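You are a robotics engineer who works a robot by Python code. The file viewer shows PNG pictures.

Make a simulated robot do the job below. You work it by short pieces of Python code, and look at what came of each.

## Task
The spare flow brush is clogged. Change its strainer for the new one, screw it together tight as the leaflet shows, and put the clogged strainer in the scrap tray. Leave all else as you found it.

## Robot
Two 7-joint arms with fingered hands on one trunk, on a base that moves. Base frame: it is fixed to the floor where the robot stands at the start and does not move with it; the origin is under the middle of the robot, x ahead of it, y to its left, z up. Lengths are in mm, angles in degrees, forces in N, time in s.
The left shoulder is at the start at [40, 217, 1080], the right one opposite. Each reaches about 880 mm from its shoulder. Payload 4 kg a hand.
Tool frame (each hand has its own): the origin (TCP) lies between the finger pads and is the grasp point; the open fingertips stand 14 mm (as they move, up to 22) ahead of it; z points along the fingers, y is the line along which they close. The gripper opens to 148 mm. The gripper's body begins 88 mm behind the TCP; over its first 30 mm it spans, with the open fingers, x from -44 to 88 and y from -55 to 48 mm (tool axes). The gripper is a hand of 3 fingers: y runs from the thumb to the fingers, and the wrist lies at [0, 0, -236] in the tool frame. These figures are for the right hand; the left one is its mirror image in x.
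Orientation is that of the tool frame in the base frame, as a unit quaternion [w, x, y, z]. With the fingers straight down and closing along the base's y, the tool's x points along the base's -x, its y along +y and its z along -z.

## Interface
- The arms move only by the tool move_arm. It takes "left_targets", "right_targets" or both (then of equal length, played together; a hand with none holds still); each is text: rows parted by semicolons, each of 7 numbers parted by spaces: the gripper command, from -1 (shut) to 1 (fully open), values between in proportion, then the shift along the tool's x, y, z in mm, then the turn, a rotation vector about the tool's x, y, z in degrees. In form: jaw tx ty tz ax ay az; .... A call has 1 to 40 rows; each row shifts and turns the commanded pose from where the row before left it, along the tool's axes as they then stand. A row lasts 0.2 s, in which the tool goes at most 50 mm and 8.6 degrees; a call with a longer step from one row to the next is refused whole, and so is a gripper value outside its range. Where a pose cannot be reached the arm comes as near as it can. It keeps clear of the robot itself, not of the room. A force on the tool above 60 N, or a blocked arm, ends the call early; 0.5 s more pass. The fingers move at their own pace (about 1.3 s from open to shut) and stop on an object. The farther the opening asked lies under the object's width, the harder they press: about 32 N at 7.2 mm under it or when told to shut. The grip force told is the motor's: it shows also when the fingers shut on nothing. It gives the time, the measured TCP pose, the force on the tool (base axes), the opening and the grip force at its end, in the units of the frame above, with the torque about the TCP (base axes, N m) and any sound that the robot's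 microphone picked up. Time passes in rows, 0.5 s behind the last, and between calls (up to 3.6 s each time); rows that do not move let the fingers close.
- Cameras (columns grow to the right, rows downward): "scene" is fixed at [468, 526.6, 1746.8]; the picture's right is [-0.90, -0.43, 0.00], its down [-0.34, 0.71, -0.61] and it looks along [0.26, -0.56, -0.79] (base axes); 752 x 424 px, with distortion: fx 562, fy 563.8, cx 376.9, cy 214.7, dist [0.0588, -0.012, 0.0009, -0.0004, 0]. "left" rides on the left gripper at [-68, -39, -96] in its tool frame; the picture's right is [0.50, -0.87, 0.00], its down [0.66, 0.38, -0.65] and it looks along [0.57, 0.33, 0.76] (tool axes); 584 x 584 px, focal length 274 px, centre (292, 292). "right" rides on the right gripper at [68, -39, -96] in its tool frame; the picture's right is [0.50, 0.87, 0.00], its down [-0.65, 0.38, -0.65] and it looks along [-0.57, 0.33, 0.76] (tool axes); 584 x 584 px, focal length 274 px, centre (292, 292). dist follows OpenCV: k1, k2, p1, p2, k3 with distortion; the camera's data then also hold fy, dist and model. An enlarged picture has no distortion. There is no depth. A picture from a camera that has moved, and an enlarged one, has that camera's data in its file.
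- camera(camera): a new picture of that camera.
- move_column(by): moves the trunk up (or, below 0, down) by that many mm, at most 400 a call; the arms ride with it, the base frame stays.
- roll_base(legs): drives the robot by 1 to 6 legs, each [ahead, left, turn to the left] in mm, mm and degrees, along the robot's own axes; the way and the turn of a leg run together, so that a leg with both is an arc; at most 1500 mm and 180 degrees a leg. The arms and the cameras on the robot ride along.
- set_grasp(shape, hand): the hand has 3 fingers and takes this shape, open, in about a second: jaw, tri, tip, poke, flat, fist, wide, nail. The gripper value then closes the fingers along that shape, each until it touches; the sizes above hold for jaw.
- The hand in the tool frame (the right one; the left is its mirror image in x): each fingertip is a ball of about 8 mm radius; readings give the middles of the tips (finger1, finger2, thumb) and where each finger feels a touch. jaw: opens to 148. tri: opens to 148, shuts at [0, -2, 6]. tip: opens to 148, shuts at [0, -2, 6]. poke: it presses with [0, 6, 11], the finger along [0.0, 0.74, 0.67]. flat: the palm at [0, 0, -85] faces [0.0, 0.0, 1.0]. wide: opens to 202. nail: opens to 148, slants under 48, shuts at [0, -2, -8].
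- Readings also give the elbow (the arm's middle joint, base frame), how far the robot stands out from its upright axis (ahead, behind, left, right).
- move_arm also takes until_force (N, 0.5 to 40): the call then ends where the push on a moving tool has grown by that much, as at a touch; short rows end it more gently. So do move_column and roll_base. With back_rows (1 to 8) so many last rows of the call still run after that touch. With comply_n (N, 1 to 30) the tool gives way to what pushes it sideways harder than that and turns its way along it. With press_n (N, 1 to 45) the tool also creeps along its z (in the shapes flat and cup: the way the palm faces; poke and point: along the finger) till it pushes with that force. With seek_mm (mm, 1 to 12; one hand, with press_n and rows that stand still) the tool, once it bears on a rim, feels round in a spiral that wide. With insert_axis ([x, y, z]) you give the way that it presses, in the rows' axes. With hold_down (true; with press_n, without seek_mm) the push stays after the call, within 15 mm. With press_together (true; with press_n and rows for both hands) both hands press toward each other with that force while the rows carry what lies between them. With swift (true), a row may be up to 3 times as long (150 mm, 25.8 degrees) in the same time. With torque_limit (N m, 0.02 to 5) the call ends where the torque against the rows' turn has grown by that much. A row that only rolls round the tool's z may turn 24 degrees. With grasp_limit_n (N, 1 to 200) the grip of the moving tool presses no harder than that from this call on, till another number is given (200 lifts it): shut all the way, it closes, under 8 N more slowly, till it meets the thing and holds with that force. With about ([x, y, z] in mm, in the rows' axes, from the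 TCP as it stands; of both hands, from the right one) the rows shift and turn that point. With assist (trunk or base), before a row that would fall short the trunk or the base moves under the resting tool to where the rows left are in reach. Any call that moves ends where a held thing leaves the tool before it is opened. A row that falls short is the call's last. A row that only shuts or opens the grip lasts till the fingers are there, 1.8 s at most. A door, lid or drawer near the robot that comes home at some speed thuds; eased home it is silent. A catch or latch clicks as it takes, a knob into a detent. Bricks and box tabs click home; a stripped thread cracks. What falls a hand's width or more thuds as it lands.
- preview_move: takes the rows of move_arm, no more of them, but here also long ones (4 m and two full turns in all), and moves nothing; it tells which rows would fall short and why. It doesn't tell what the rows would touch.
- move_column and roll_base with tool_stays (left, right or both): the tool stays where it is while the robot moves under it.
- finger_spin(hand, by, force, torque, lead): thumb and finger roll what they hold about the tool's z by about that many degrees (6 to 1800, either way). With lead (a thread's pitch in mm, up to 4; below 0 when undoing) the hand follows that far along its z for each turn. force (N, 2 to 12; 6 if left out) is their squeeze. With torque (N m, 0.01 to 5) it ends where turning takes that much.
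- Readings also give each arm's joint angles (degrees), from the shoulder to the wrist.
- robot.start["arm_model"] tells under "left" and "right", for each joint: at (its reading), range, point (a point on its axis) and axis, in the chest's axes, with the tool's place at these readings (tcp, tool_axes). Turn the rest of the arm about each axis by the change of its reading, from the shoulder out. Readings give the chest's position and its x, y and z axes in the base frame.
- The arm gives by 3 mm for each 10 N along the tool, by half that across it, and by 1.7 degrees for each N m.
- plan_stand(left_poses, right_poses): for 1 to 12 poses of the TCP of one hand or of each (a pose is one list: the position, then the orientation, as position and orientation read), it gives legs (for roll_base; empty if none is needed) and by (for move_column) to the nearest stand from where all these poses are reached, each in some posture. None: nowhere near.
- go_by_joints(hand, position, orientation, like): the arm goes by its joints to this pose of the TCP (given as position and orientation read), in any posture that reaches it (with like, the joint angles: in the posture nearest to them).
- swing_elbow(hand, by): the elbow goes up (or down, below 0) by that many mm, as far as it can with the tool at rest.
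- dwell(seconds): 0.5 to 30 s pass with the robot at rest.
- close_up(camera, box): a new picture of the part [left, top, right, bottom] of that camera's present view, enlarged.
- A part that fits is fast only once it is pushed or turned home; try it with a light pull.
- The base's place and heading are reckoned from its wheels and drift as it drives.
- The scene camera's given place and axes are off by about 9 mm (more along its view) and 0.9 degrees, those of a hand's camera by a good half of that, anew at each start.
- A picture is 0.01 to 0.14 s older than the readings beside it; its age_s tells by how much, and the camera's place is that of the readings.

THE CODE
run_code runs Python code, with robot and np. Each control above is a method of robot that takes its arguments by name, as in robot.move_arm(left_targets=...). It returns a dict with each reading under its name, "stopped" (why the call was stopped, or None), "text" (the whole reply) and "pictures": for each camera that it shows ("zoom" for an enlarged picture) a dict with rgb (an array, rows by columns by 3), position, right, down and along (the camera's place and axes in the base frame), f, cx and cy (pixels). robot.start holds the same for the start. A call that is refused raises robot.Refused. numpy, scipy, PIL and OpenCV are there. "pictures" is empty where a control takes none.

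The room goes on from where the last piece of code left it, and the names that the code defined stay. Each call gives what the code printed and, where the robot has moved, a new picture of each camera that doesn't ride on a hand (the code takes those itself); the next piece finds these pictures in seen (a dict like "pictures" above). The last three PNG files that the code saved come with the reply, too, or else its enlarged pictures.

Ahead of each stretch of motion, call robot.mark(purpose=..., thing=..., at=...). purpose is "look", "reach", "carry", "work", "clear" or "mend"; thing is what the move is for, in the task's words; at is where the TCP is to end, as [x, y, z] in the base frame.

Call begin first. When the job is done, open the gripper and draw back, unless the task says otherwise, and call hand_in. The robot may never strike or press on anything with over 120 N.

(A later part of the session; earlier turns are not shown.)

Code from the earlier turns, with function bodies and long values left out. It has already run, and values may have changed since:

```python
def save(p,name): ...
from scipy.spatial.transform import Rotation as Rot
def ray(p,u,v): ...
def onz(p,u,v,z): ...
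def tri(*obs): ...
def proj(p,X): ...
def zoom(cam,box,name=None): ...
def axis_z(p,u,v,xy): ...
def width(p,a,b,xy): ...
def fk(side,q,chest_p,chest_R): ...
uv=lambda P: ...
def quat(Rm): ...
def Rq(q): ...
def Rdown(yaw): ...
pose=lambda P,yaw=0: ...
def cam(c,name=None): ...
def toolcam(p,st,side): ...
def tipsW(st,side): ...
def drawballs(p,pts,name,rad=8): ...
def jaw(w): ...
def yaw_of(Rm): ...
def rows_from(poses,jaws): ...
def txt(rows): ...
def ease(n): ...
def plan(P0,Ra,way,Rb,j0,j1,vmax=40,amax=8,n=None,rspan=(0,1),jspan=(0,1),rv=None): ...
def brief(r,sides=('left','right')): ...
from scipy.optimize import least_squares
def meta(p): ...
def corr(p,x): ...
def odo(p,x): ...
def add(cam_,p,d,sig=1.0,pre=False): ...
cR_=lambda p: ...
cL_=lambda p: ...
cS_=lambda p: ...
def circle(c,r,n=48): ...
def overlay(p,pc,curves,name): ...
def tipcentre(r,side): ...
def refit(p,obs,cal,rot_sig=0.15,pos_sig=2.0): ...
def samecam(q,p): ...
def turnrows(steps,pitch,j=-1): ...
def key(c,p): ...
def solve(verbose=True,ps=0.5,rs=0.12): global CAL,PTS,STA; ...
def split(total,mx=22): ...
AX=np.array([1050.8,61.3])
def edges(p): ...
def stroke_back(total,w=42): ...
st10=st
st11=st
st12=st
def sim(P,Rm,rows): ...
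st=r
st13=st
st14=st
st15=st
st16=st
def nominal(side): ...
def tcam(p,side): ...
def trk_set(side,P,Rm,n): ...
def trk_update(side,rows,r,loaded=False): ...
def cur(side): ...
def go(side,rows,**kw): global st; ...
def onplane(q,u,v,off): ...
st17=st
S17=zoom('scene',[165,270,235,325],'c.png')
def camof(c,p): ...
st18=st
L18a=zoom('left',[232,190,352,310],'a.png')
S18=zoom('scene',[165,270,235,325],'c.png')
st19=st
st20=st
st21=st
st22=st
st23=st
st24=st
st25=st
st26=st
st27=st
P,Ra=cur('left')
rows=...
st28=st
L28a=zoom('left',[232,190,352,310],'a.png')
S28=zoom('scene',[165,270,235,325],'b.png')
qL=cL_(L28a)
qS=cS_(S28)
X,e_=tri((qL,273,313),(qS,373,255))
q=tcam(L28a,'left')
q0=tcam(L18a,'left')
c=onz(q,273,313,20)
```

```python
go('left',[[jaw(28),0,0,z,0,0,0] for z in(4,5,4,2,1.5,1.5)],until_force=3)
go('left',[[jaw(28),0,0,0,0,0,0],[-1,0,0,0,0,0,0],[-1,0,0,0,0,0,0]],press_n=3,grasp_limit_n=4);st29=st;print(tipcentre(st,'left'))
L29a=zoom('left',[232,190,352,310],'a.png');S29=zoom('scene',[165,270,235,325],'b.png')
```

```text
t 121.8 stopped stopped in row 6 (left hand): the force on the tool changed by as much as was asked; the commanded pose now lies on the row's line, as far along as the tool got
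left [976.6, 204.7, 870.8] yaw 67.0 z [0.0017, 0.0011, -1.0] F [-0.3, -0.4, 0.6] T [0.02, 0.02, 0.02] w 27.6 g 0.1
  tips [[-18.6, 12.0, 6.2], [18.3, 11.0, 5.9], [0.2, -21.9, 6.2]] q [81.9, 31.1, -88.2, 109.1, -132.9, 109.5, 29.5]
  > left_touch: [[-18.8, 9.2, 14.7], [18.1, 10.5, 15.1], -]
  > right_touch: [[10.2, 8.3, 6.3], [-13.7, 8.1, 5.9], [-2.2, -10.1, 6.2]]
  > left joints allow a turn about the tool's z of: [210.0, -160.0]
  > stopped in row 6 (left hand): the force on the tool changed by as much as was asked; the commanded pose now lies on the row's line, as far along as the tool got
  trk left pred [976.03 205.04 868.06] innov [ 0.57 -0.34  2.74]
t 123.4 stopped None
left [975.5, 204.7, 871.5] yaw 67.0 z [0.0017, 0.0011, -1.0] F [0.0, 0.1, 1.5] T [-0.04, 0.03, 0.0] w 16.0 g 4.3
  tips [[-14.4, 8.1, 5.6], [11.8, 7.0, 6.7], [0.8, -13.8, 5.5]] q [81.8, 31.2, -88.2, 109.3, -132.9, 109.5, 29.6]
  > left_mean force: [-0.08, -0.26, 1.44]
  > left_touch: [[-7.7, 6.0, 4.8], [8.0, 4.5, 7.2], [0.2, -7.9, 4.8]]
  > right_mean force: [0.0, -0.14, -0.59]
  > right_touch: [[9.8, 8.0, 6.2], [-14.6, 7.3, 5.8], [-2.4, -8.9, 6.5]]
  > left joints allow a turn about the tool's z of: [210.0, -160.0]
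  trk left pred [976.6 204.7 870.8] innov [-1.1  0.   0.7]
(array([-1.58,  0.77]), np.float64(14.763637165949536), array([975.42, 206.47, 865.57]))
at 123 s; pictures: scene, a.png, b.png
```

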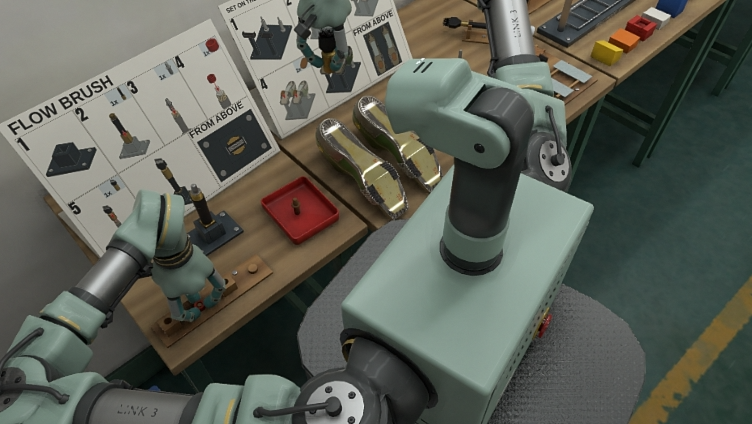

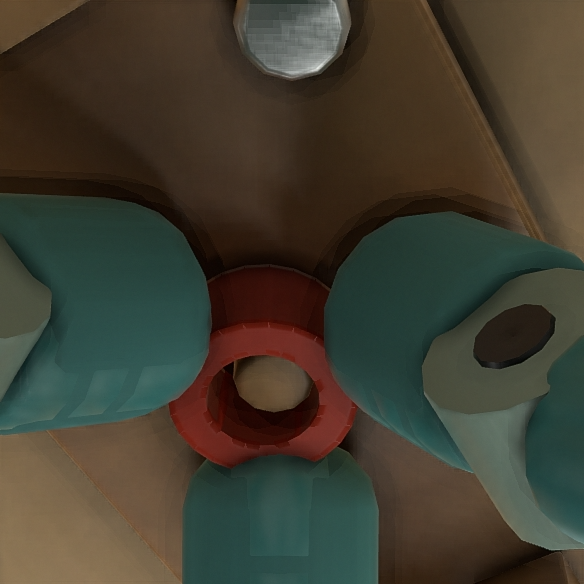

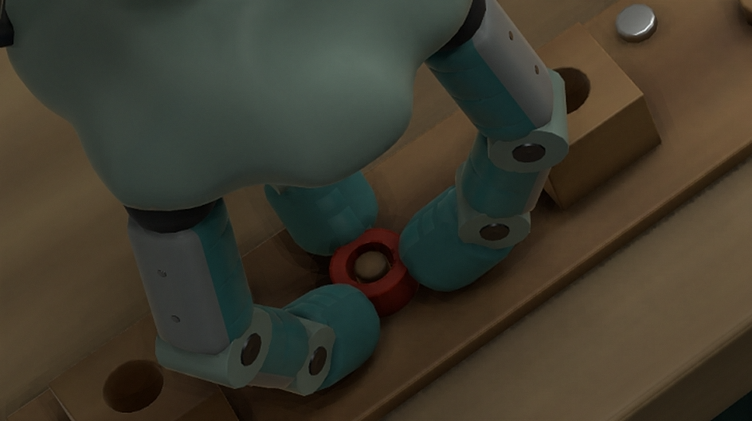

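```python
robot.mark(purpose='carry',thing='red ring',at=[1051,61,999])
go('left',[[-1,0,0,-z,0,0,0] for z in(1.5,2,2.5)]);st30=st;print(tipcentre(st,'left'))
L30a=zoom('left',[232,190,352,310],'a.png');S30=zoom('scene',[165,270,235,325],'b.png')
```

```text
t 124.5 stopped None
left [976.8, 204.5, 876.4] yaw 67.0 z [0.0017, 0.0011, -1.0] F [0.4, 0.5, -0.8] T [-0.01, 0.05, 0.0] w 15.9 g 3.7
  tips [[-13.7, 8.9, 5.6], [11.8, 7.0, 6.7], [0.8, -13.8, 5.5]] q [82.5, 31.2, -88.0, 109.4, -132.5, 109.9, 29.5]
  > left_touch: [[-8.2, 6.4, 6.0], [7.4, 4.3, 5.5], [0.2, -7.9, 5.3]]
  > right_touch: [[9.5, 8.4, 5.4], [-13.9, 8.1, 5.5], [-1.2, -9.3, 5.8]]
  > left joints allow a turn about the tool's z of: [210.0, -160.0]
  trk left pred [976.04 204.69 877.15] innov [ 0.76 -0.19 -0.75]
(array([-1.49,  0.72]), np.float64(14.698357532916937), array([976.73, 206.16, 870.47]))
at 125 s; pictures: scene, a.png, b.png
```

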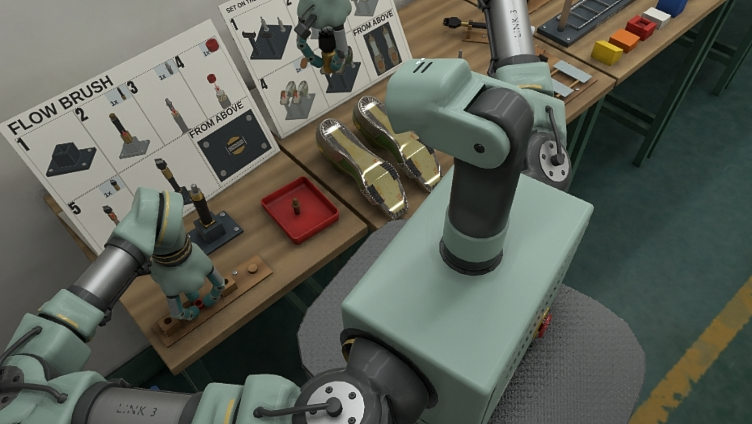

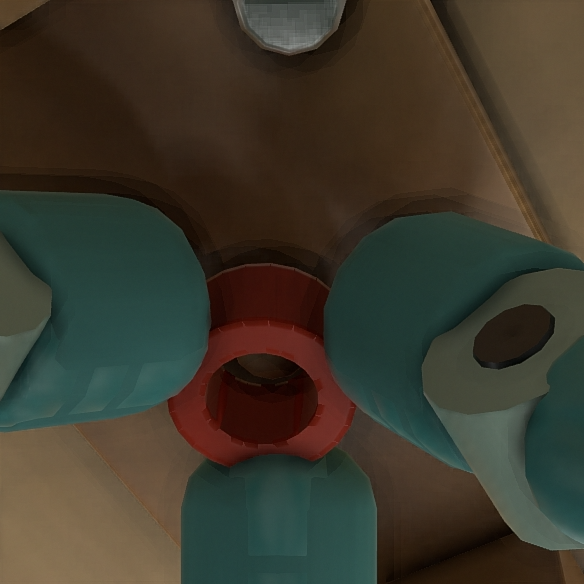

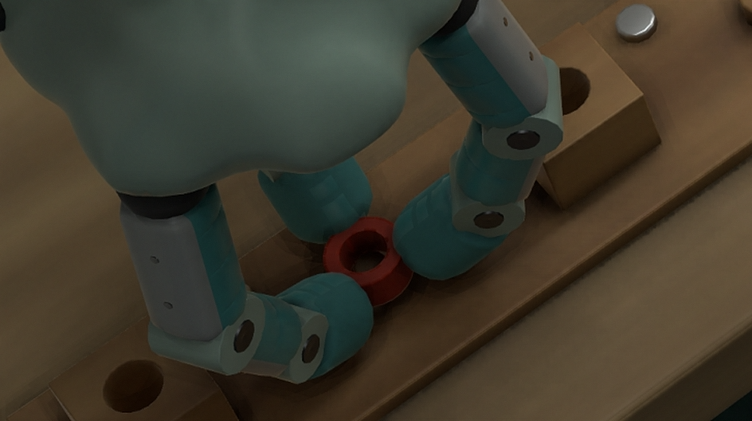

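```python
Lc=zoom('left',[232,190,352,310])
print('creep check',np.abs(Lc['rgb'][300:470,170:360].astype(float)-L30a['rgb'][300:470,170:360]).mean())
q=tcam(L30a,'left');c=onz(q,262,398,5.6);print(c,np.linalg.norm(onz(q,168,398,5.6)-onz(q,355,398,5.6)))
P,Ra=cur('left');off=Ra@np.r_[c[:2],0];g=np.array([1050.7,61.4,1024])-off;print(g)
r1=[[-1,0,0,-z,0,0,0] for z in(3,6,10)]
P1=P+np.array([0,0,19])
r2=plan(P1,Ra,[P1+np.array([0,0,100]),[1000,160,1060],[g[0],g[1],1085],g],Rdown(67),-1,-1,vmax=28)
rows=r1+r2;print(sim(P,Ra,rows))
go('left',rows);st31=st;print(tipcentre(st,'left'))
L31a=zoom('left',[232,190,352,310],'a.png');S31=zoom('scene',[178,168,214,202],'b.png')
```

```text
creep check 1.000763673890609
[-0.46  0.8   5.6 ] 17.937545036869217
[1051.25   60.67 1024.  ]
[[ 976.29  204.63  879.9 ]
 [ 976.28  204.62  885.9 ]
 [ 976.26  204.61  895.9 ]
 [ 976.32  204.51  903.56]
 [ 976.76  203.66  918.86]
 [ 978.4   200.56  941.57]
 [ 981.97  193.79  967.25]
 [ 987.47  183.3   991.28]
 [ 994.89  169.13 1012.76]
 [1004.01  151.65 1030.88]
 [1014.55  131.4  1044.89]
 [1026.19  108.99 1053.75]
 [1038.45   85.34 1055.02]
 [1047.78   67.31 1045.15]
 [1050.89   61.3  1031.62]
 [1051.22   60.65 1024.  ]]
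t 128.3 stopped None
left [1051.0, 61.4, 1023.5] yaw 66.9 z [-0.0061, -0.0016, -1.0] F [-0.3, -0.3, 0.3] T [0.03, 0.0, 0.01] w 15.9 g 4.4
  tips [[-13.7, 8.9, 5.6], [11.8, 7.0, 6.7], [0.8, -13.8, 5.5]] q [101.1, 5.1, -89.0, 67.5, -120.1, 117.9, 10.1]
  > left_touch: [[-7.7, 6.4, 6.0], [7.1, 4.6, 6.7], [-0.1, -8.6, 4.7]]
  > right_touch: [[10.0, 7.2, 7.1], [-13.8, 7.6, 6.5], [-2.1, -10.0, 6.3]]
  > left joints allow a turn about the tool's z of: [180.0, -180.0]
  trk left pred [1051.22   60.65 1024.  ] innov [-0.22  0.75 -0.5 ]
(array([-1.49,  0.72]), np.float64(14.698357532916937), array([1050.89,   63.04, 1017.56]))
at 128 s; pictures: scene, a.png, b.png
```

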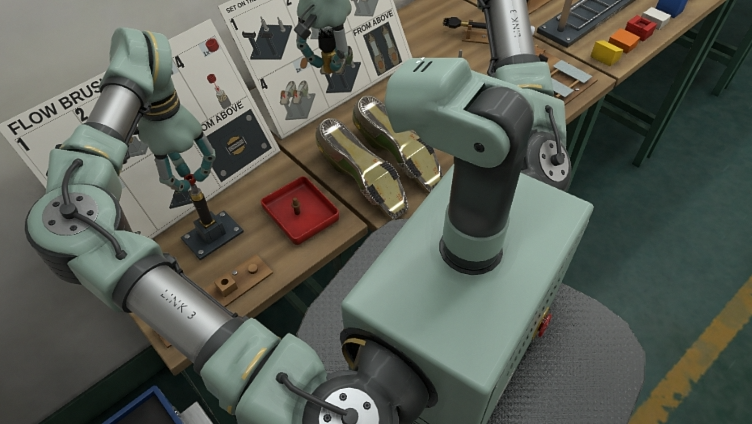

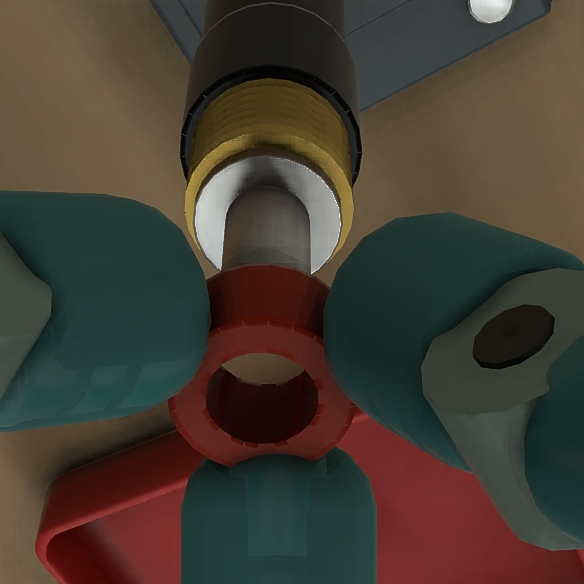

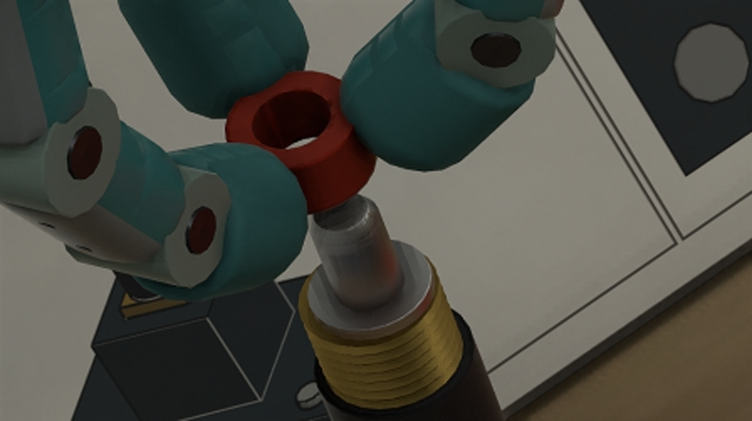

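```python
P,Ra=cur('left');d=Ra.T@np.array([-1.0,-0.36,0])
go('left',[[-1,d[0],d[1],2,0,0,0]]+[[-1,0,0,z,0,0,0] for z in(3,3,3,4,4,3,2,1)],until_force=2);st32=st
L32a=zoom('left',[232,190,352,310],'a.png');S32=zoom('scene',[178,168,214,202],'b.png')
```

```text
t 130.6 stopped None
left [1051.3, 59.7, 999.6] yaw 66.9 z [-0.005, -0.0033, -1.0] F [-1.4, 0.1, 0.5] T [-0.05, -0.02, -0.01] w 15.0 g 2.9
  tips [[-14.0, 7.7, 5.6], [12.9, 6.8, 5.6], [-0.7, -14.3, 5.7]] q [97.2, 5.6, -87.4, 69.3, -123.6, 117.1, 11.8]
  > left_touch: [[-7.9, 5.7, 6.1], [6.8, 4.2, 6.2], [0.0, -9.2, 6.3]]
  > right_touch: [[10.4, 8.2, 5.7], [-14.4, 8.1, 6.3], [-1.3, -9.6, 5.7]]
  > left joints allow a turn about the tool's z of: [180.0, -180.0]
  trk left pred [1050.13   60.46  998.88] innov [ 1.17 -0.76  0.72]
at 131 s; pictures: scene, a.png, b.png
```

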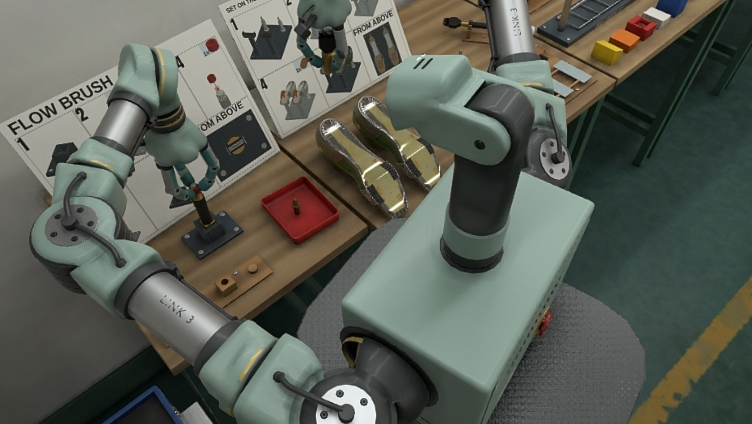

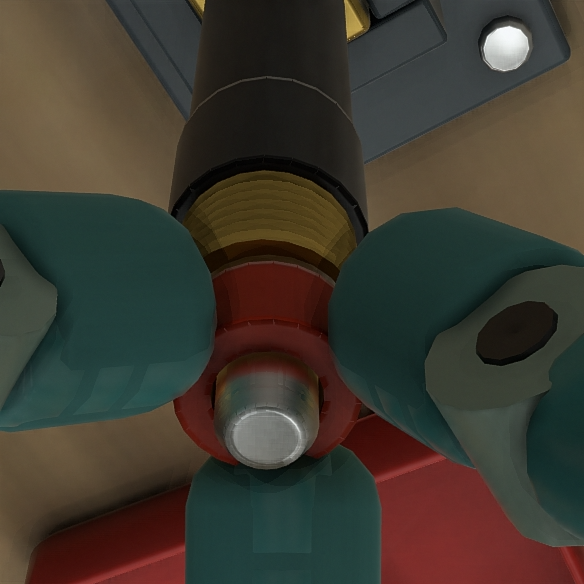

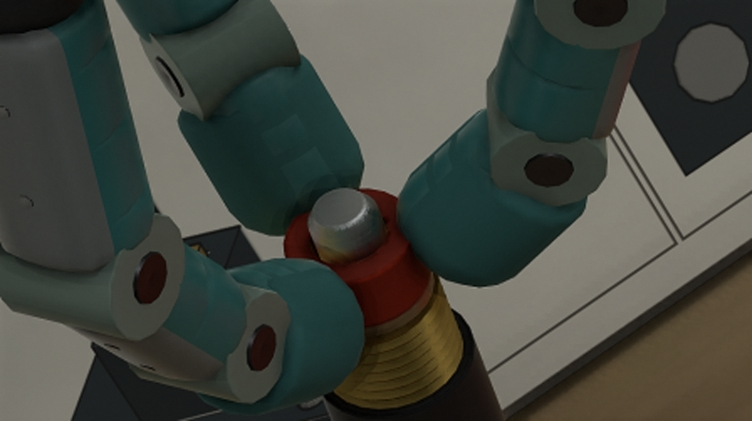

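```python
robot.mark(purpose='clear',thing='red ring',at=[925,320,1160])
go('left',[[jaw(34),0,0,0,0,0,0]]*2)
hist=np.array([s_['right_position'] for s_ in(st13,st14,st15,st16,st17,st18,st19,st20,st21,st22,st23,st24,st25,st26,st27,st28,st29,st30,st31,st32)])
Rs=Rot.from_matrix([Rq(s_['right_orientation']) for s_ in(st13,st14,st15,st16,st17,st18,st19,st20,st21,st22,st23,st24,st25,st26,st27,st28,st29,st30,st31,st32)]).mean().as_matrix()
print(hist.mean(0),hist.std(0),Rs[:,2].round(4).tolist(),yaw_of(Rs), st['right_fingertips'],tipcentre(st,'right'))
print([ (round(yaw_of(Rq(s_['right_orientation'])),1),Rq(s_['right_orientation'])[:2,2].round(4).tolist()) for s_ in(st10,st11,st12,st13,st20,st25,st32)])
R33=cam('right','a.png');R33a=zoom('right',[212,200,372,360],'b.png');S33=zoom('scene',[290,15,365,90],'c.png')
```

```text
t 132.0 stopped None
left [1051.1, 59.5, 999.6] yaw 66.9 z [-0.005, -0.0033, -1.0] F [-0.5, -0.5, 0.0] T [0.01, 0.01, -0.02] w 33.7 g 0.1
  tips [[-22.7, 12.1, 6.4], [20.8, 11.7, 6.1], [0.0, -24.6, 5.8]] q [97.2, 5.6, -87.5, 69.3, -123.6, 117.1, 11.8]
  > left_mean force: [-0.05, -0.08, 0.08]
  > right_mean force: [0.19, 0.08, -0.66]
  > right_touch: [[9.5, 8.3, 5.9], [-14.4, 7.7, 5.4], [-2.5, -10.5, 5.5]]
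  > left joints allow a turn about the tool's z of: [180.0, -180.0]
  trk left pred [1050.36   60.31  999.02] innov [ 0.74 -0.81  0.58]
[ 934.15 -253.8  1090.06] [0.07 0.12 0.11] [0.0042, -0.0068, -1.0] -116.07756006147 [[15.0, 8.6, 5.6], [-18.1, 10.0, 6.2], [-0.2, -15.4, 6.1]] (array([-1.84,  2.45]), np.float64(17.926921498443175), array([ 935.52, -256.57, 1084.16]))
[(-86.0, [-0.0031, 0.0084]), (-86.3, [-0.0016, 0.007]), (-86.3, [-0.0016, 0.007]), (-116.1, [0.0042, -0.0068]), (-116.1, [0.0042, -0.0068]), (-116.0, [0.0042, -0.0068]), (-116.1, [0.0042, -0.0068])]
at 132 s; pictures: scene, a.png, b.png, c.png
```

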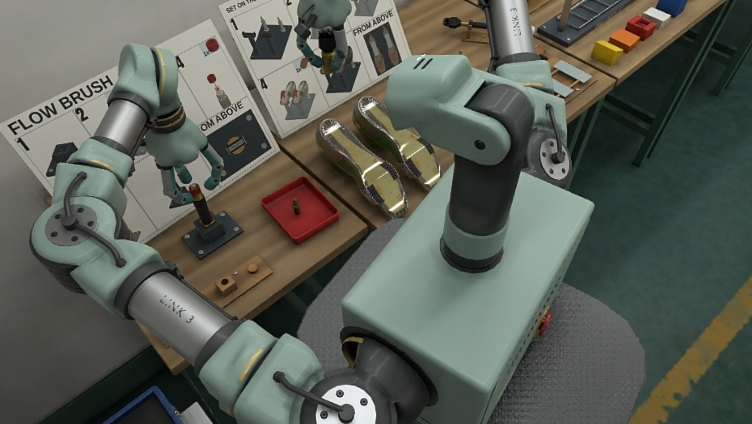

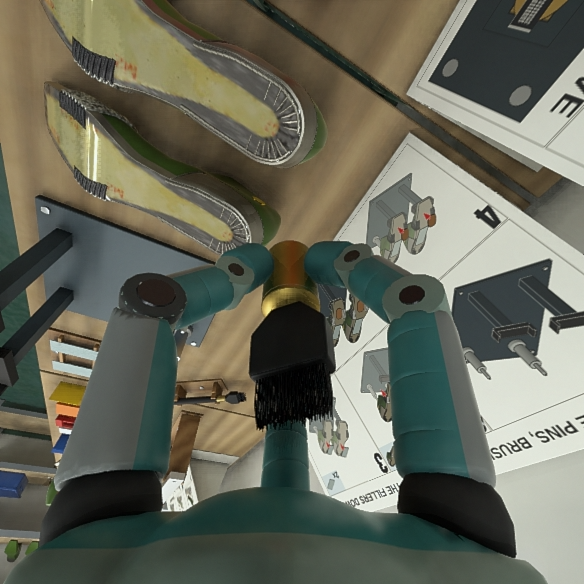

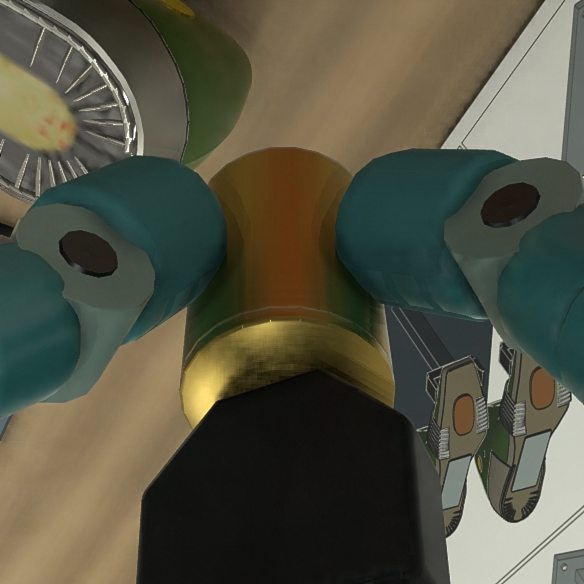

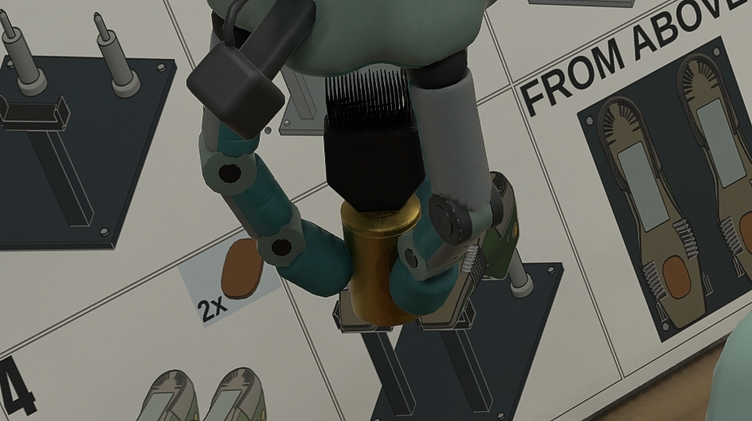

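```python
trk_set('right',hist.mean(0),Rot.from_rotvec(0.5*Rot.from_matrix(Rs@Rdown(-116.07).T).as_rotvec()).as_matrix()@Rdown(-116.07),2)
PR,RR=cur('right');PL,RL=cur('left')
n=14
Rg=Rdown(-173);off=Rg@np.array([-1.0,1.5,0]);g=np.array([1050.8,61.3,1040])-off;print(g)
rowsR=plan(PR,RR,[[990,-90,1100],[g[0]-5,g[1]-15,1100],g],Rg,-1,-1,n=n)
rowsL=plan(PL,RL,[PL+np.array([0,0,90]),[1010,150,1130],[925,320,1160]],Rdown(67),jaw(34),1,n=n,jspan=(0.3,1))
for rr in(rowsR,rowsL):
    A=np.array(rr);print(np.linalg.norm(A[:,1:4],axis=1).max(),np.linalg.norm(A[:,4:7],axis=1).max())
a,b=sim(PR,RR,rowsR),sim(PL,RL,rowsL);print(np.c_[a,b,np.linalg.norm((a-b)[:,:2],axis=1)])
print(robot.preview_move(left_targets=txt(rowsL),right_targets=txt(rowsR))['text'])
```

```text
[1051.61   62.91 1040.  ]
31.156112025095865 4.981117331925104
31.293845533771595 0.016335316872933246
[[ 937.03 -245.39 1090.56 1050.37   60.46 1008.07  326.17]
 [ 942.82 -228.58 1091.51 1049.19   63.06 1025.7   310.44]
 [ 951.63 -203.4  1092.79 1044.94   72.33 1050.41  291.09]
 [ 962.05 -174.07 1093.98 1036.66   90.17 1074.62  274.57]
 [ 972.64 -144.78 1094.75 1026.08  112.71 1093.49  262.97]
 [ 983.38 -115.53 1094.97 1014.24  137.65 1108.19  255.05]
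 [ 994.25  -86.34 1094.43 1001.72  163.8  1119.94  250.25]
 [1005.24  -57.23 1092.88  988.77  190.6  1129.59  248.37]
 [1016.31  -28.27 1089.85  975.55  217.77 1137.73  249.39]
 [1027.39    0.36 1084.57  962.13  245.15 1144.74  253.34]
 [1038.2    28.08 1075.47  948.55  272.67 1150.9   260.5 ]
 [1046.54   49.44 1062.    936.81  296.31 1155.65  270.16]
 [1050.53   59.89 1048.28  928.95  312.1  1158.59  279.99]
 [1051.61   62.91 1040.    925.    320.   1160.    286.57]]
every row is in reach
left fingertips at the last pose, as now bent (base frame): [[922.0, 346.0, 1153.0], [905.0, 306.0, 1153.0], [947.0, 311.0, 1153.0]]
right fingertips at the last pose, as now bent (base frame): [[1067.0, 56.0, 1033.0], [1035.0, 51.0, 1033.0], [1049.0, 79.0, 1033.0]]
at 132 s; pictures: scene
```

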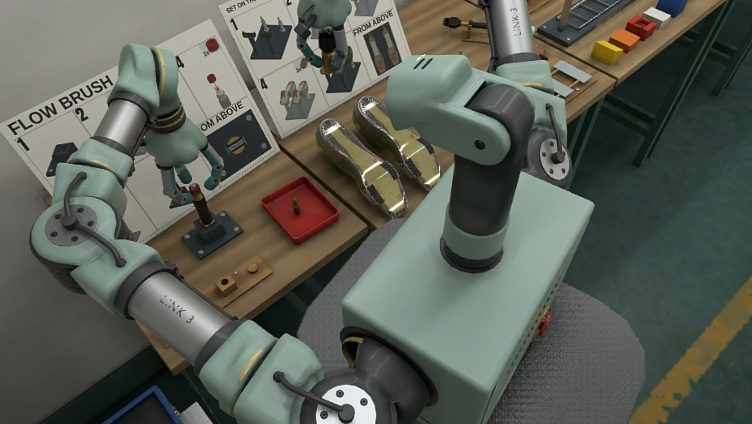

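```python
robot.mark(purpose='carry',thing='head of the spare flow brush',at=[1051,61.5,1000])
r=robot.move_arm(left_targets=txt(rowsL),right_targets=txt(rowsR));st=r;brief(r);st34=st
trk_update('left',rowsL,r);trk_update('right',rowsR,r)
R34=cam('right');R34a=zoom('right',[202,150,382,440],'a.png');S34=zoom('scene',[145,125,235,205],'b.png');R34b=zoom('right',[232,170,352,290],'c.png')
```

```text
t 136.3 stopped None
left [924.5, 320.5, 1159.2] yaw 67.0 z [-0.0072, -0.0072, -0.9999] F [0.1, 0.6, 0.4] T [0.02, -0.01, 0.01] w 147.5 g 0.1
  tips [[-71.7, 40.9, 5.6], [70.6, 41.7, 6.2], [0.1, -81.9, 5.7]] q [119.8, 46.0, -82.7, 111.9, -110.5, 137.0, 7.4]
right [1051.1, 63.2, 1039.9] yaw -172.7 z [0.0064, -0.0056, -1.0] F [0.2, -1.2, 0.2] T [0.0, -0.01, -0.01] w 20.0 g 5.3
  tips [[15.0, 8.6, 5.6], [-18.1, 10.0, 6.2], [-0.2, -15.4, 6.1]] q [112.6, 7.8, -107.3, 71.4, -96.5, 101.9, -79.9]
  > right_touch: [[10.0, 8.1, 6.8], [-13.4, 7.0, 5.8], [-1.8, -9.9, 6.6]]
  > left joints allow a turn about the tool's z of: [180.0, -180.0]
  > right joints allow a turn about the tool's z of: [280.0, -90.0]
  trk left pred [ 925.  320. 1160.] innov [-0.5  0.5 -0.8]
  trk right pred [1051.61   62.91 1040.  ] innov [-0.51  0.29 -0.1 ]
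at 136 s; pictures: scene, a.png, b.png, c.png
```

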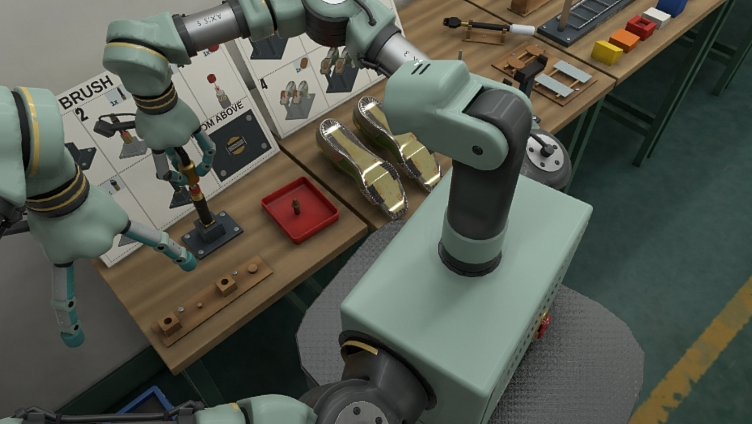

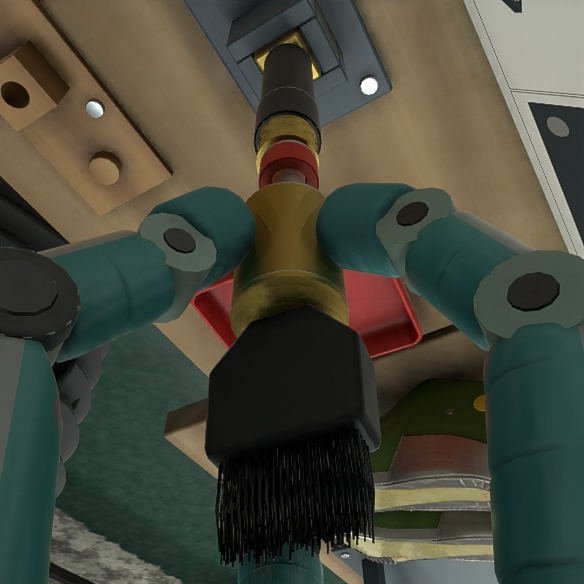

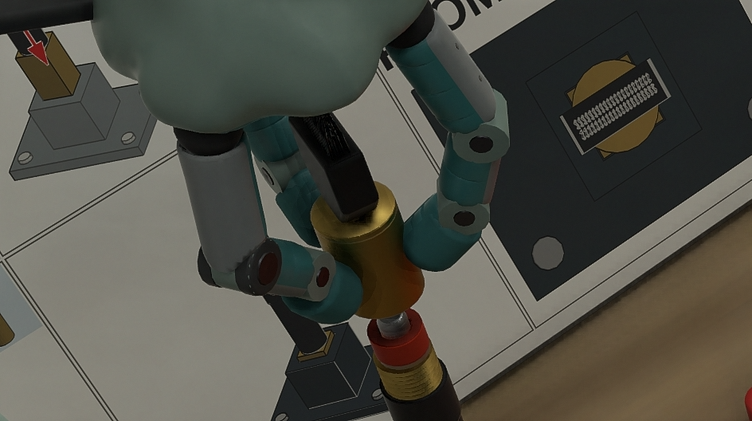

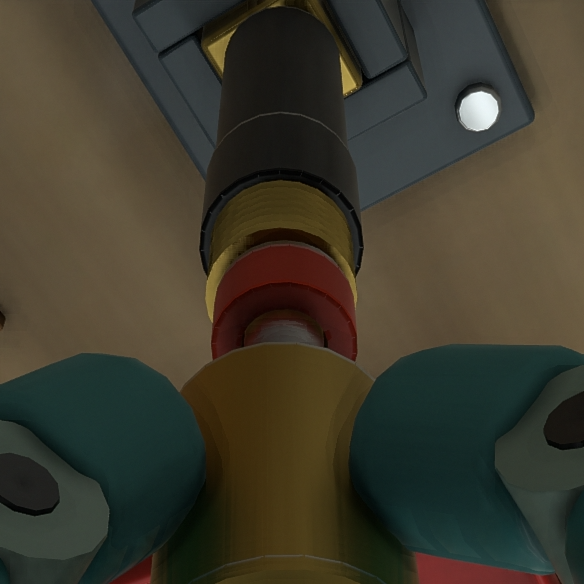

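```python
R34c=zoom('right',[212,200,372,360]);R34d=zoom('right',[212,90,372,250],'c.png');S34b=zoom('scene',[165,150,220,203])
zbt=1016.0
cv=[circle([*AX,968],11.2),circle([*AX,994],9),circle([*AX,zbt],13.3),circle([*AX,zbt+36],13.3),[np.array([*AX,z]) for z in(950,1110)]]
overlay(R34c,cR_(R34c),cv,'a.png');overlay(S34b,cS_(S34b),cv,'b.png')
```

```text
at 136 s; pictures: c.png, a.png, b.png
```

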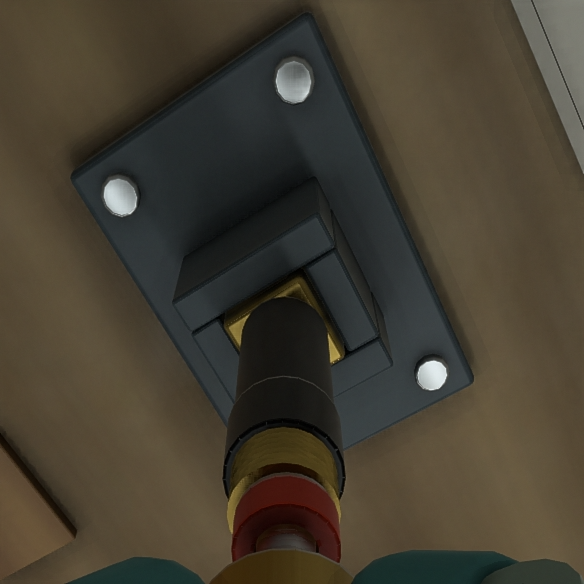

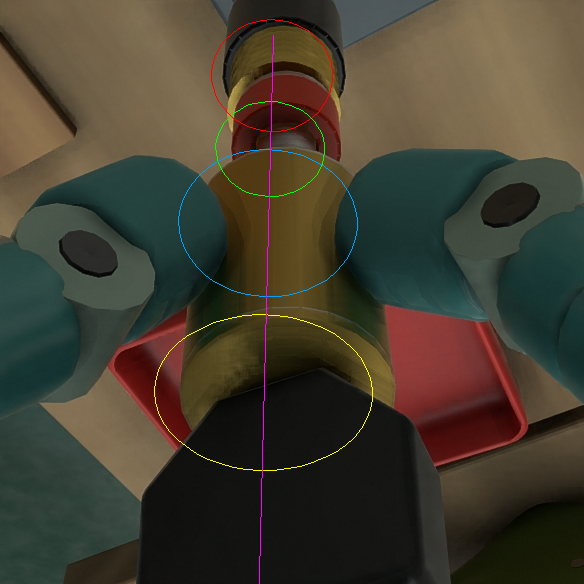

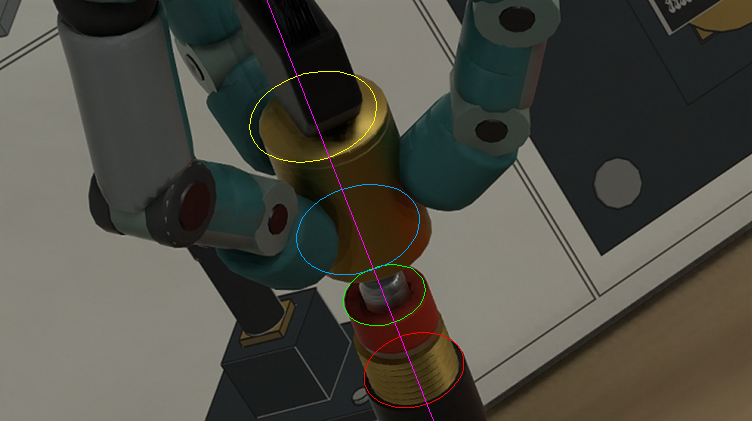

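```python
PTS['collar']=np.array([1050.8,61.3,968.0])
q34,x,dp,c=refit(R34d,{'sBL':(294,80),'sFL':(120,196),'sBR':(432,374),'collar':(284.5,480.5)},CAL['R'],rot_sig=0.3,pos_sig=1.2);print(x,dp,c)
qR=samecam(q34,R34c);qS=cS_(S34b)
def cyl_res(q,pt,c0,a,rad):
    o,d=ray(q,*pt);n=np.cross(d,a);return abs((c0-o)@n)/np.linalg.norm(n)-rad
def rim_res(q,pt,c0,a,rad):
    o,d=ray(q,*pt);t=((c0-o)@a)/(d@a);return np.linalg.norm(o+t*d-c0)-rad
silR=[(186,320),(386,320),(181,385),(395,385)];rimR=[(285,147),(240,157),(330,158),(215,176),(352,174)]
topR=[(287,307),(230,318),(350,320)]
silS=[(262,140),(278,185),(391,108),(404,150),(424,205)];rimS=[(340,281),(370,282),(400,272),(425,247)]
topS=[(310,170),(340,167),(370,152)]
def res(x):
    c0=x[:3];a=np.array([x[3],x[4],1]);a/=np.linalg.norm(a);rad=x[5];h=x[6]
    o=[cyl_res(qR,p,c0,a,rad) for p in silR]+[cyl_res(qS,p,c0,a,rad) for p in silS]
    o+=[rim_res(qR,p,c0,a,rad) for p in rimR]+[rim_res(qS,p,c0,a,rad) for p in rimS]
    o+=[rim_res(qR,p,c0+h*a,a,rad) for p in topR]+[0.3*rim_res(qS,p,c0+h*a,a,rad) for p in topS]
    return np.array(o)
s_=least_squares(res,[1050.8,61.3,1016,0,0,13.3,35]);print(s_.x.round(4).tolist(),s_.fun)
c0=s_.x[:3];a=np.array([s_.x[3],s_.x[4],1]);a/=np.linalg.norm(a)
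def circ3(c,a,r):
    e1=np.cross(a,[0,1,0]);e1/=np.linalg.norm(e1);e2=np.cross(a,e1);return [c+r*(e1*np.cos(t)+e2*np.sin(t)) for t in np.linspace(0,2*np.pi,48)]
cv=[circle([*AX,968],11.2),circle([*AX,994],9),circ3(c0,a,s_.x[5]),circ3(c0+s_.x[6]*a,a,s_.x[5]),[c0,c0+90*a]]
overlay(R34c,qR,cv,'a.png');overlay(S34b,qS,cv,'b.png')
```

```text
[-0.03 -0.02 -0.02 -2.09 -0.38  0.25] [-1.18  1.73 -0.44] 2.2403937997269576
[1049.7741, 60.3512, 1012.6506, 0.0019, -0.0207, 13.4565, 35.2678] [-0.04 -0.05 -0.15 -0.04  0.04  0.32  0.26 -0.11 -0.    0.04 -0.02 -0.04
 -0.19 -0.06 -0.1   0.08  0.19 -0.15 -0.09  0.12  0.02 -0.07  0.    0.  ]
at 136 s; pictures: a.png, b.png
```

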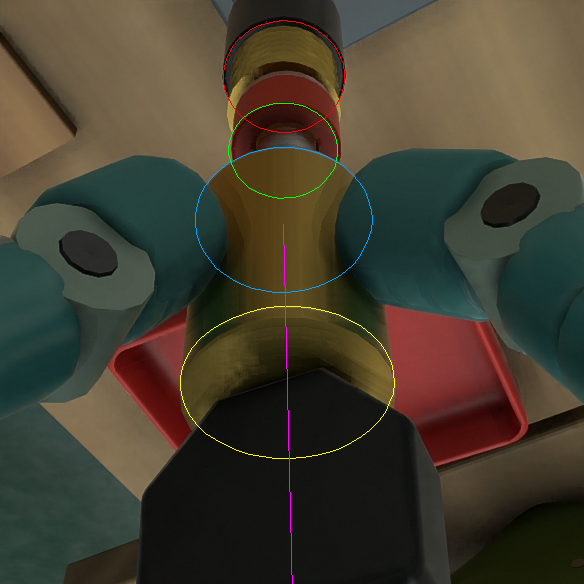

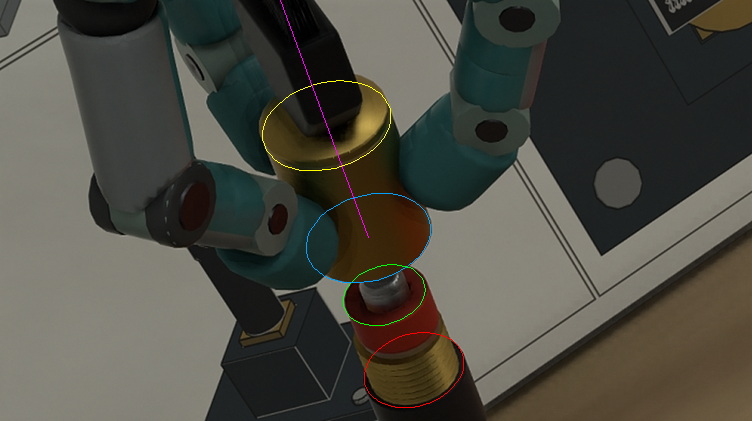

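```python
P,Ra=cur('right');print(P)
d=Ra.T@np.array([1.05,0.9,0]);dn=Ra.T@np.array([0,0,-1.])
rows=[[-1,*(d*0.6+dn*3),0,0,0],[-1,*(d*0.4+dn*4),0,0,0]]+[[-1,*(dn*z),0,0,0] for z in(4,4,4,4,4,3,3,3,3,2,2,2)]
go('right',rows,until_force=3);st35=st;print(tipcentre(st,'right'))
R35a=zoom('right',[212,150,372,310],'a.png');S35=zoom('scene',[160,150,240,215],'b.png')
```

```text
[1051.44   63.01 1039.97]
t 139.6 stopped stopped in row 13 (right hand): the force on the tool changed by as much as was asked; the commanded pose now lies on the row's line, as far along as the tool got
right [1052.6, 64.1, 1001.0] yaw -172.7 z [0.0064, -0.0056, -1.0] F [-0.5, 0.0, -0.1] T [0.02, 0.03, -0.02] w 19.8 g 4.9
  tips [[15.0, 8.6, 5.6], [-18.1, 10.0, 6.2], [-0.2, -15.4, 6.1]] q [108.9, 8.2, -107.8, 73.5, -98.1, 97.9, -76.4]
  > right_touch: [[9.5, 7.3, 5.6], [-13.2, 7.6, 5.9], [-1.9, -10.5, 6.2]]
  > right joints allow a turn about the tool's z of: [270.0, -90.0]
  > stopped in row 13 (right hand): the force on the tool changed by as much as was asked; the commanded pose now lies on the row's line, as far along as the tool got
  trk right pred [1052.49   63.91  994.97] innov [0.11 0.19 6.03]
(array([-1.84,  2.45]), np.float64(17.926921498443175), array([1051.13,   61.4 ,  995.04]))
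at 140 s; pictures: scene, a.png, b.png
```

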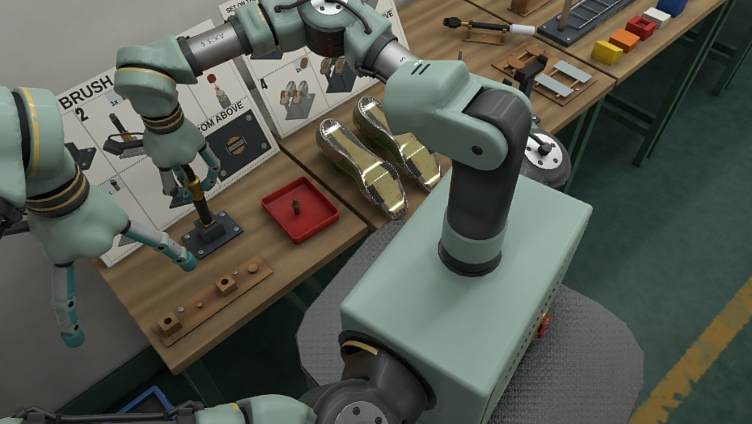

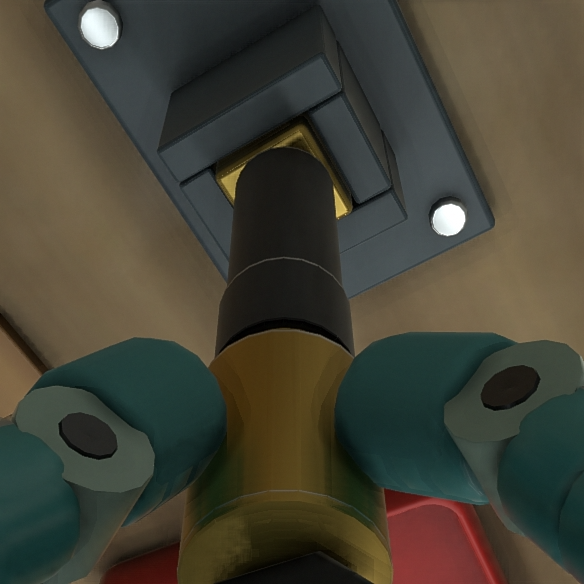

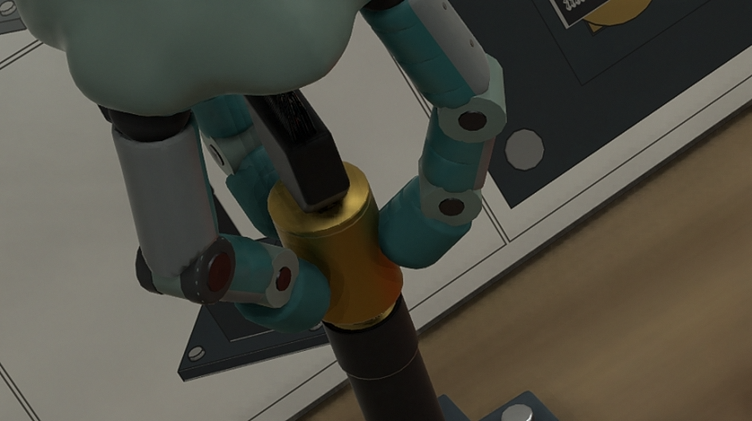

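```python
robot.mark(purpose='work',thing='head of the spare flow brush',at=[1050.8,61.3,993])
print(edges(S35))
def go_about(rows,about,**kw):
    global st
    r=robot.move_arm(right_targets=txt(rows),about=about,**kw);st=r;brief(r,('right',))
    trk_set('right',r['right_position'],Rq(r['right_orientation']),1);return r
try:
    go_about([[-1,0,0,0,0,0,a] for a in split(240,15)],[-1.9,2.6,6],press_n=2.5,torque_limit=0.2)
except robot.Refused as e:
    print('refused',e)
st36=st;print(tipcentre(st,'right'))
R36=cam('right','c.png');R36a=zoom('right',[212,150,372,310],'a.png');S36=zoom('scene',[160,150,240,215],'b.png');print(edges(S36))
```

```text
(329.33, 378.7)
t 144.0 stopped None
right [1045.7, 60.7, 999.1] yaw -52.9 z [0.0018, -0.0054, -1.0] F [0.8, 0.1, 1.9] T [0.03, -0.04, 0.02] w 22.4 g 5.2
  tips [[16.6, 8.8, 4.8], [-18.2, 9.9, 5.5], [-0.2, -16.2, 4.8]] q [102.2, 10.4, -95.9, 75.0, -113.0, 109.0, 161.9]
  > right_touch: [[10.2, 7.9, 4.5], [-12.6, 6.7, 4.9], [-1.1, -9.5, 5.8]]
  > right joints allow a turn about the tool's z of: [10.0, -330.0]
(array([-1.02,  2.49]), np.float64(18.711471383328828), array([1048.31,   61.37,  994.07]))
(329.77, 379.12)
at 144 s; pictures: scene, c.png, a.png, b.png
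```

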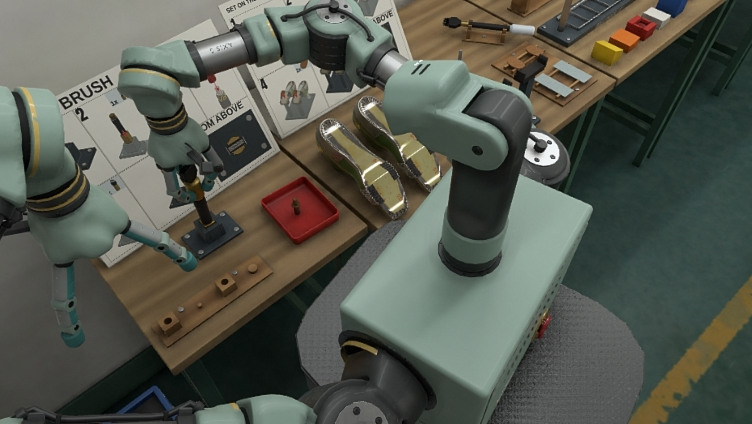

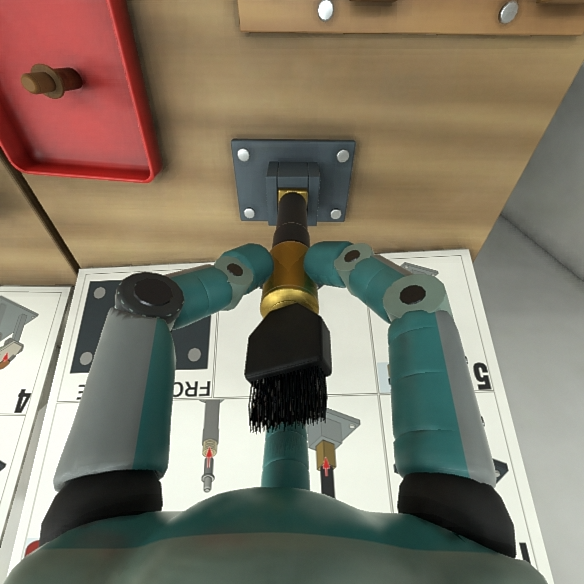

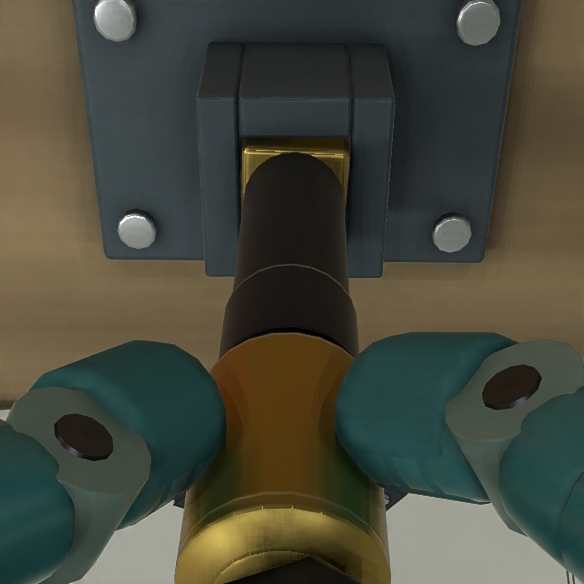

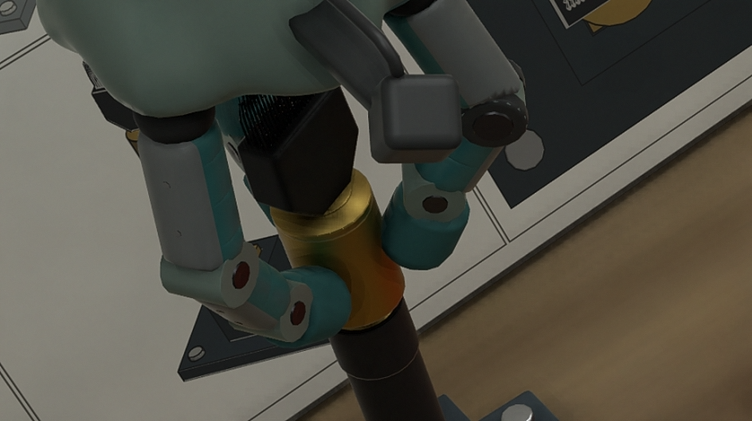

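```python
P,Ra=cur('right')
d=np.array([-1.9,2.6,0])+Ra.T@np.array([0.7,0.2,0]);d[2]=0
trk_set('right',[1046.9,61.1,999.0],Ra,2)
go('right',[[jaw(42),0,0,0,0,0,0],[jaw(42),d[0],d[1],1.5,0,0,0]]+[[jaw(42),0,0,0,0,0,a] for a in split(-330)])
go('right',[[-1,0,0,0,0,0,0]],grasp_limit_n=6);print(tipcentre(st,'right'));st37=st
R37a=zoom('right',[212,150,372,310],'a.png')
```

```text
t 149.4 stopped None
right [1050.6, 61.9, 996.5] yaw -83.0 z [0.0, 0.0, -1.0] F [0.6, 0.7, 0.6] T [0.03, -0.01, 0.01] w 42.8 g 0.0
  tips [[24.7, 15.2, 5.4], [-24.9, 15.0, 6.2], [0.3, -29.1, 5.8]] q [110.3, 7.9, -111.2, 73.7, -94.0, 94.5, -165.6]
  > right joints allow a turn about the tool's z of: [340.0, 0.0]
  trk right pred [1050.82   61.35  997.51] innov [-0.22  0.55 -1.01]
t 151.2 stopped None
right [1050.4, 61.9, 996.5] yaw -83.0 z [0.0, 0.0, -1.0] F [-0.5, -0.2, -0.7] T [-0.02, 0.0, 0.02] w 21.7 g 5.4
  tips [[17.1, 10.4, 6.3], [-15.9, 10.3, 5.6], [-0.6, -16.7, 6.1]] q [110.3, 7.9, -111.3, 73.7, -93.9, 94.5, -165.6]
  > left_mean force: [-0.06, 0.07, -0.01]
  > right_mean force: [-0.21, -0.27, 0.28]
  > right_touch: [[11.8, 6.3, 5.4], [-11.0, 8.6, 6.0], [0.6, -11.6, 6.3]]
  > right joints allow a turn about the tool's z of: [340.0, 0.0]
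  trk right pred [1050.75   61.53  997.17] innov [-0.35  0.37 -0.67]
(array([0.63, 1.83]), np.float64(18.57013343004891), array([1052.14,   62.74,  990.5 ]))
at 151 s; pictures: scene, a.png
```

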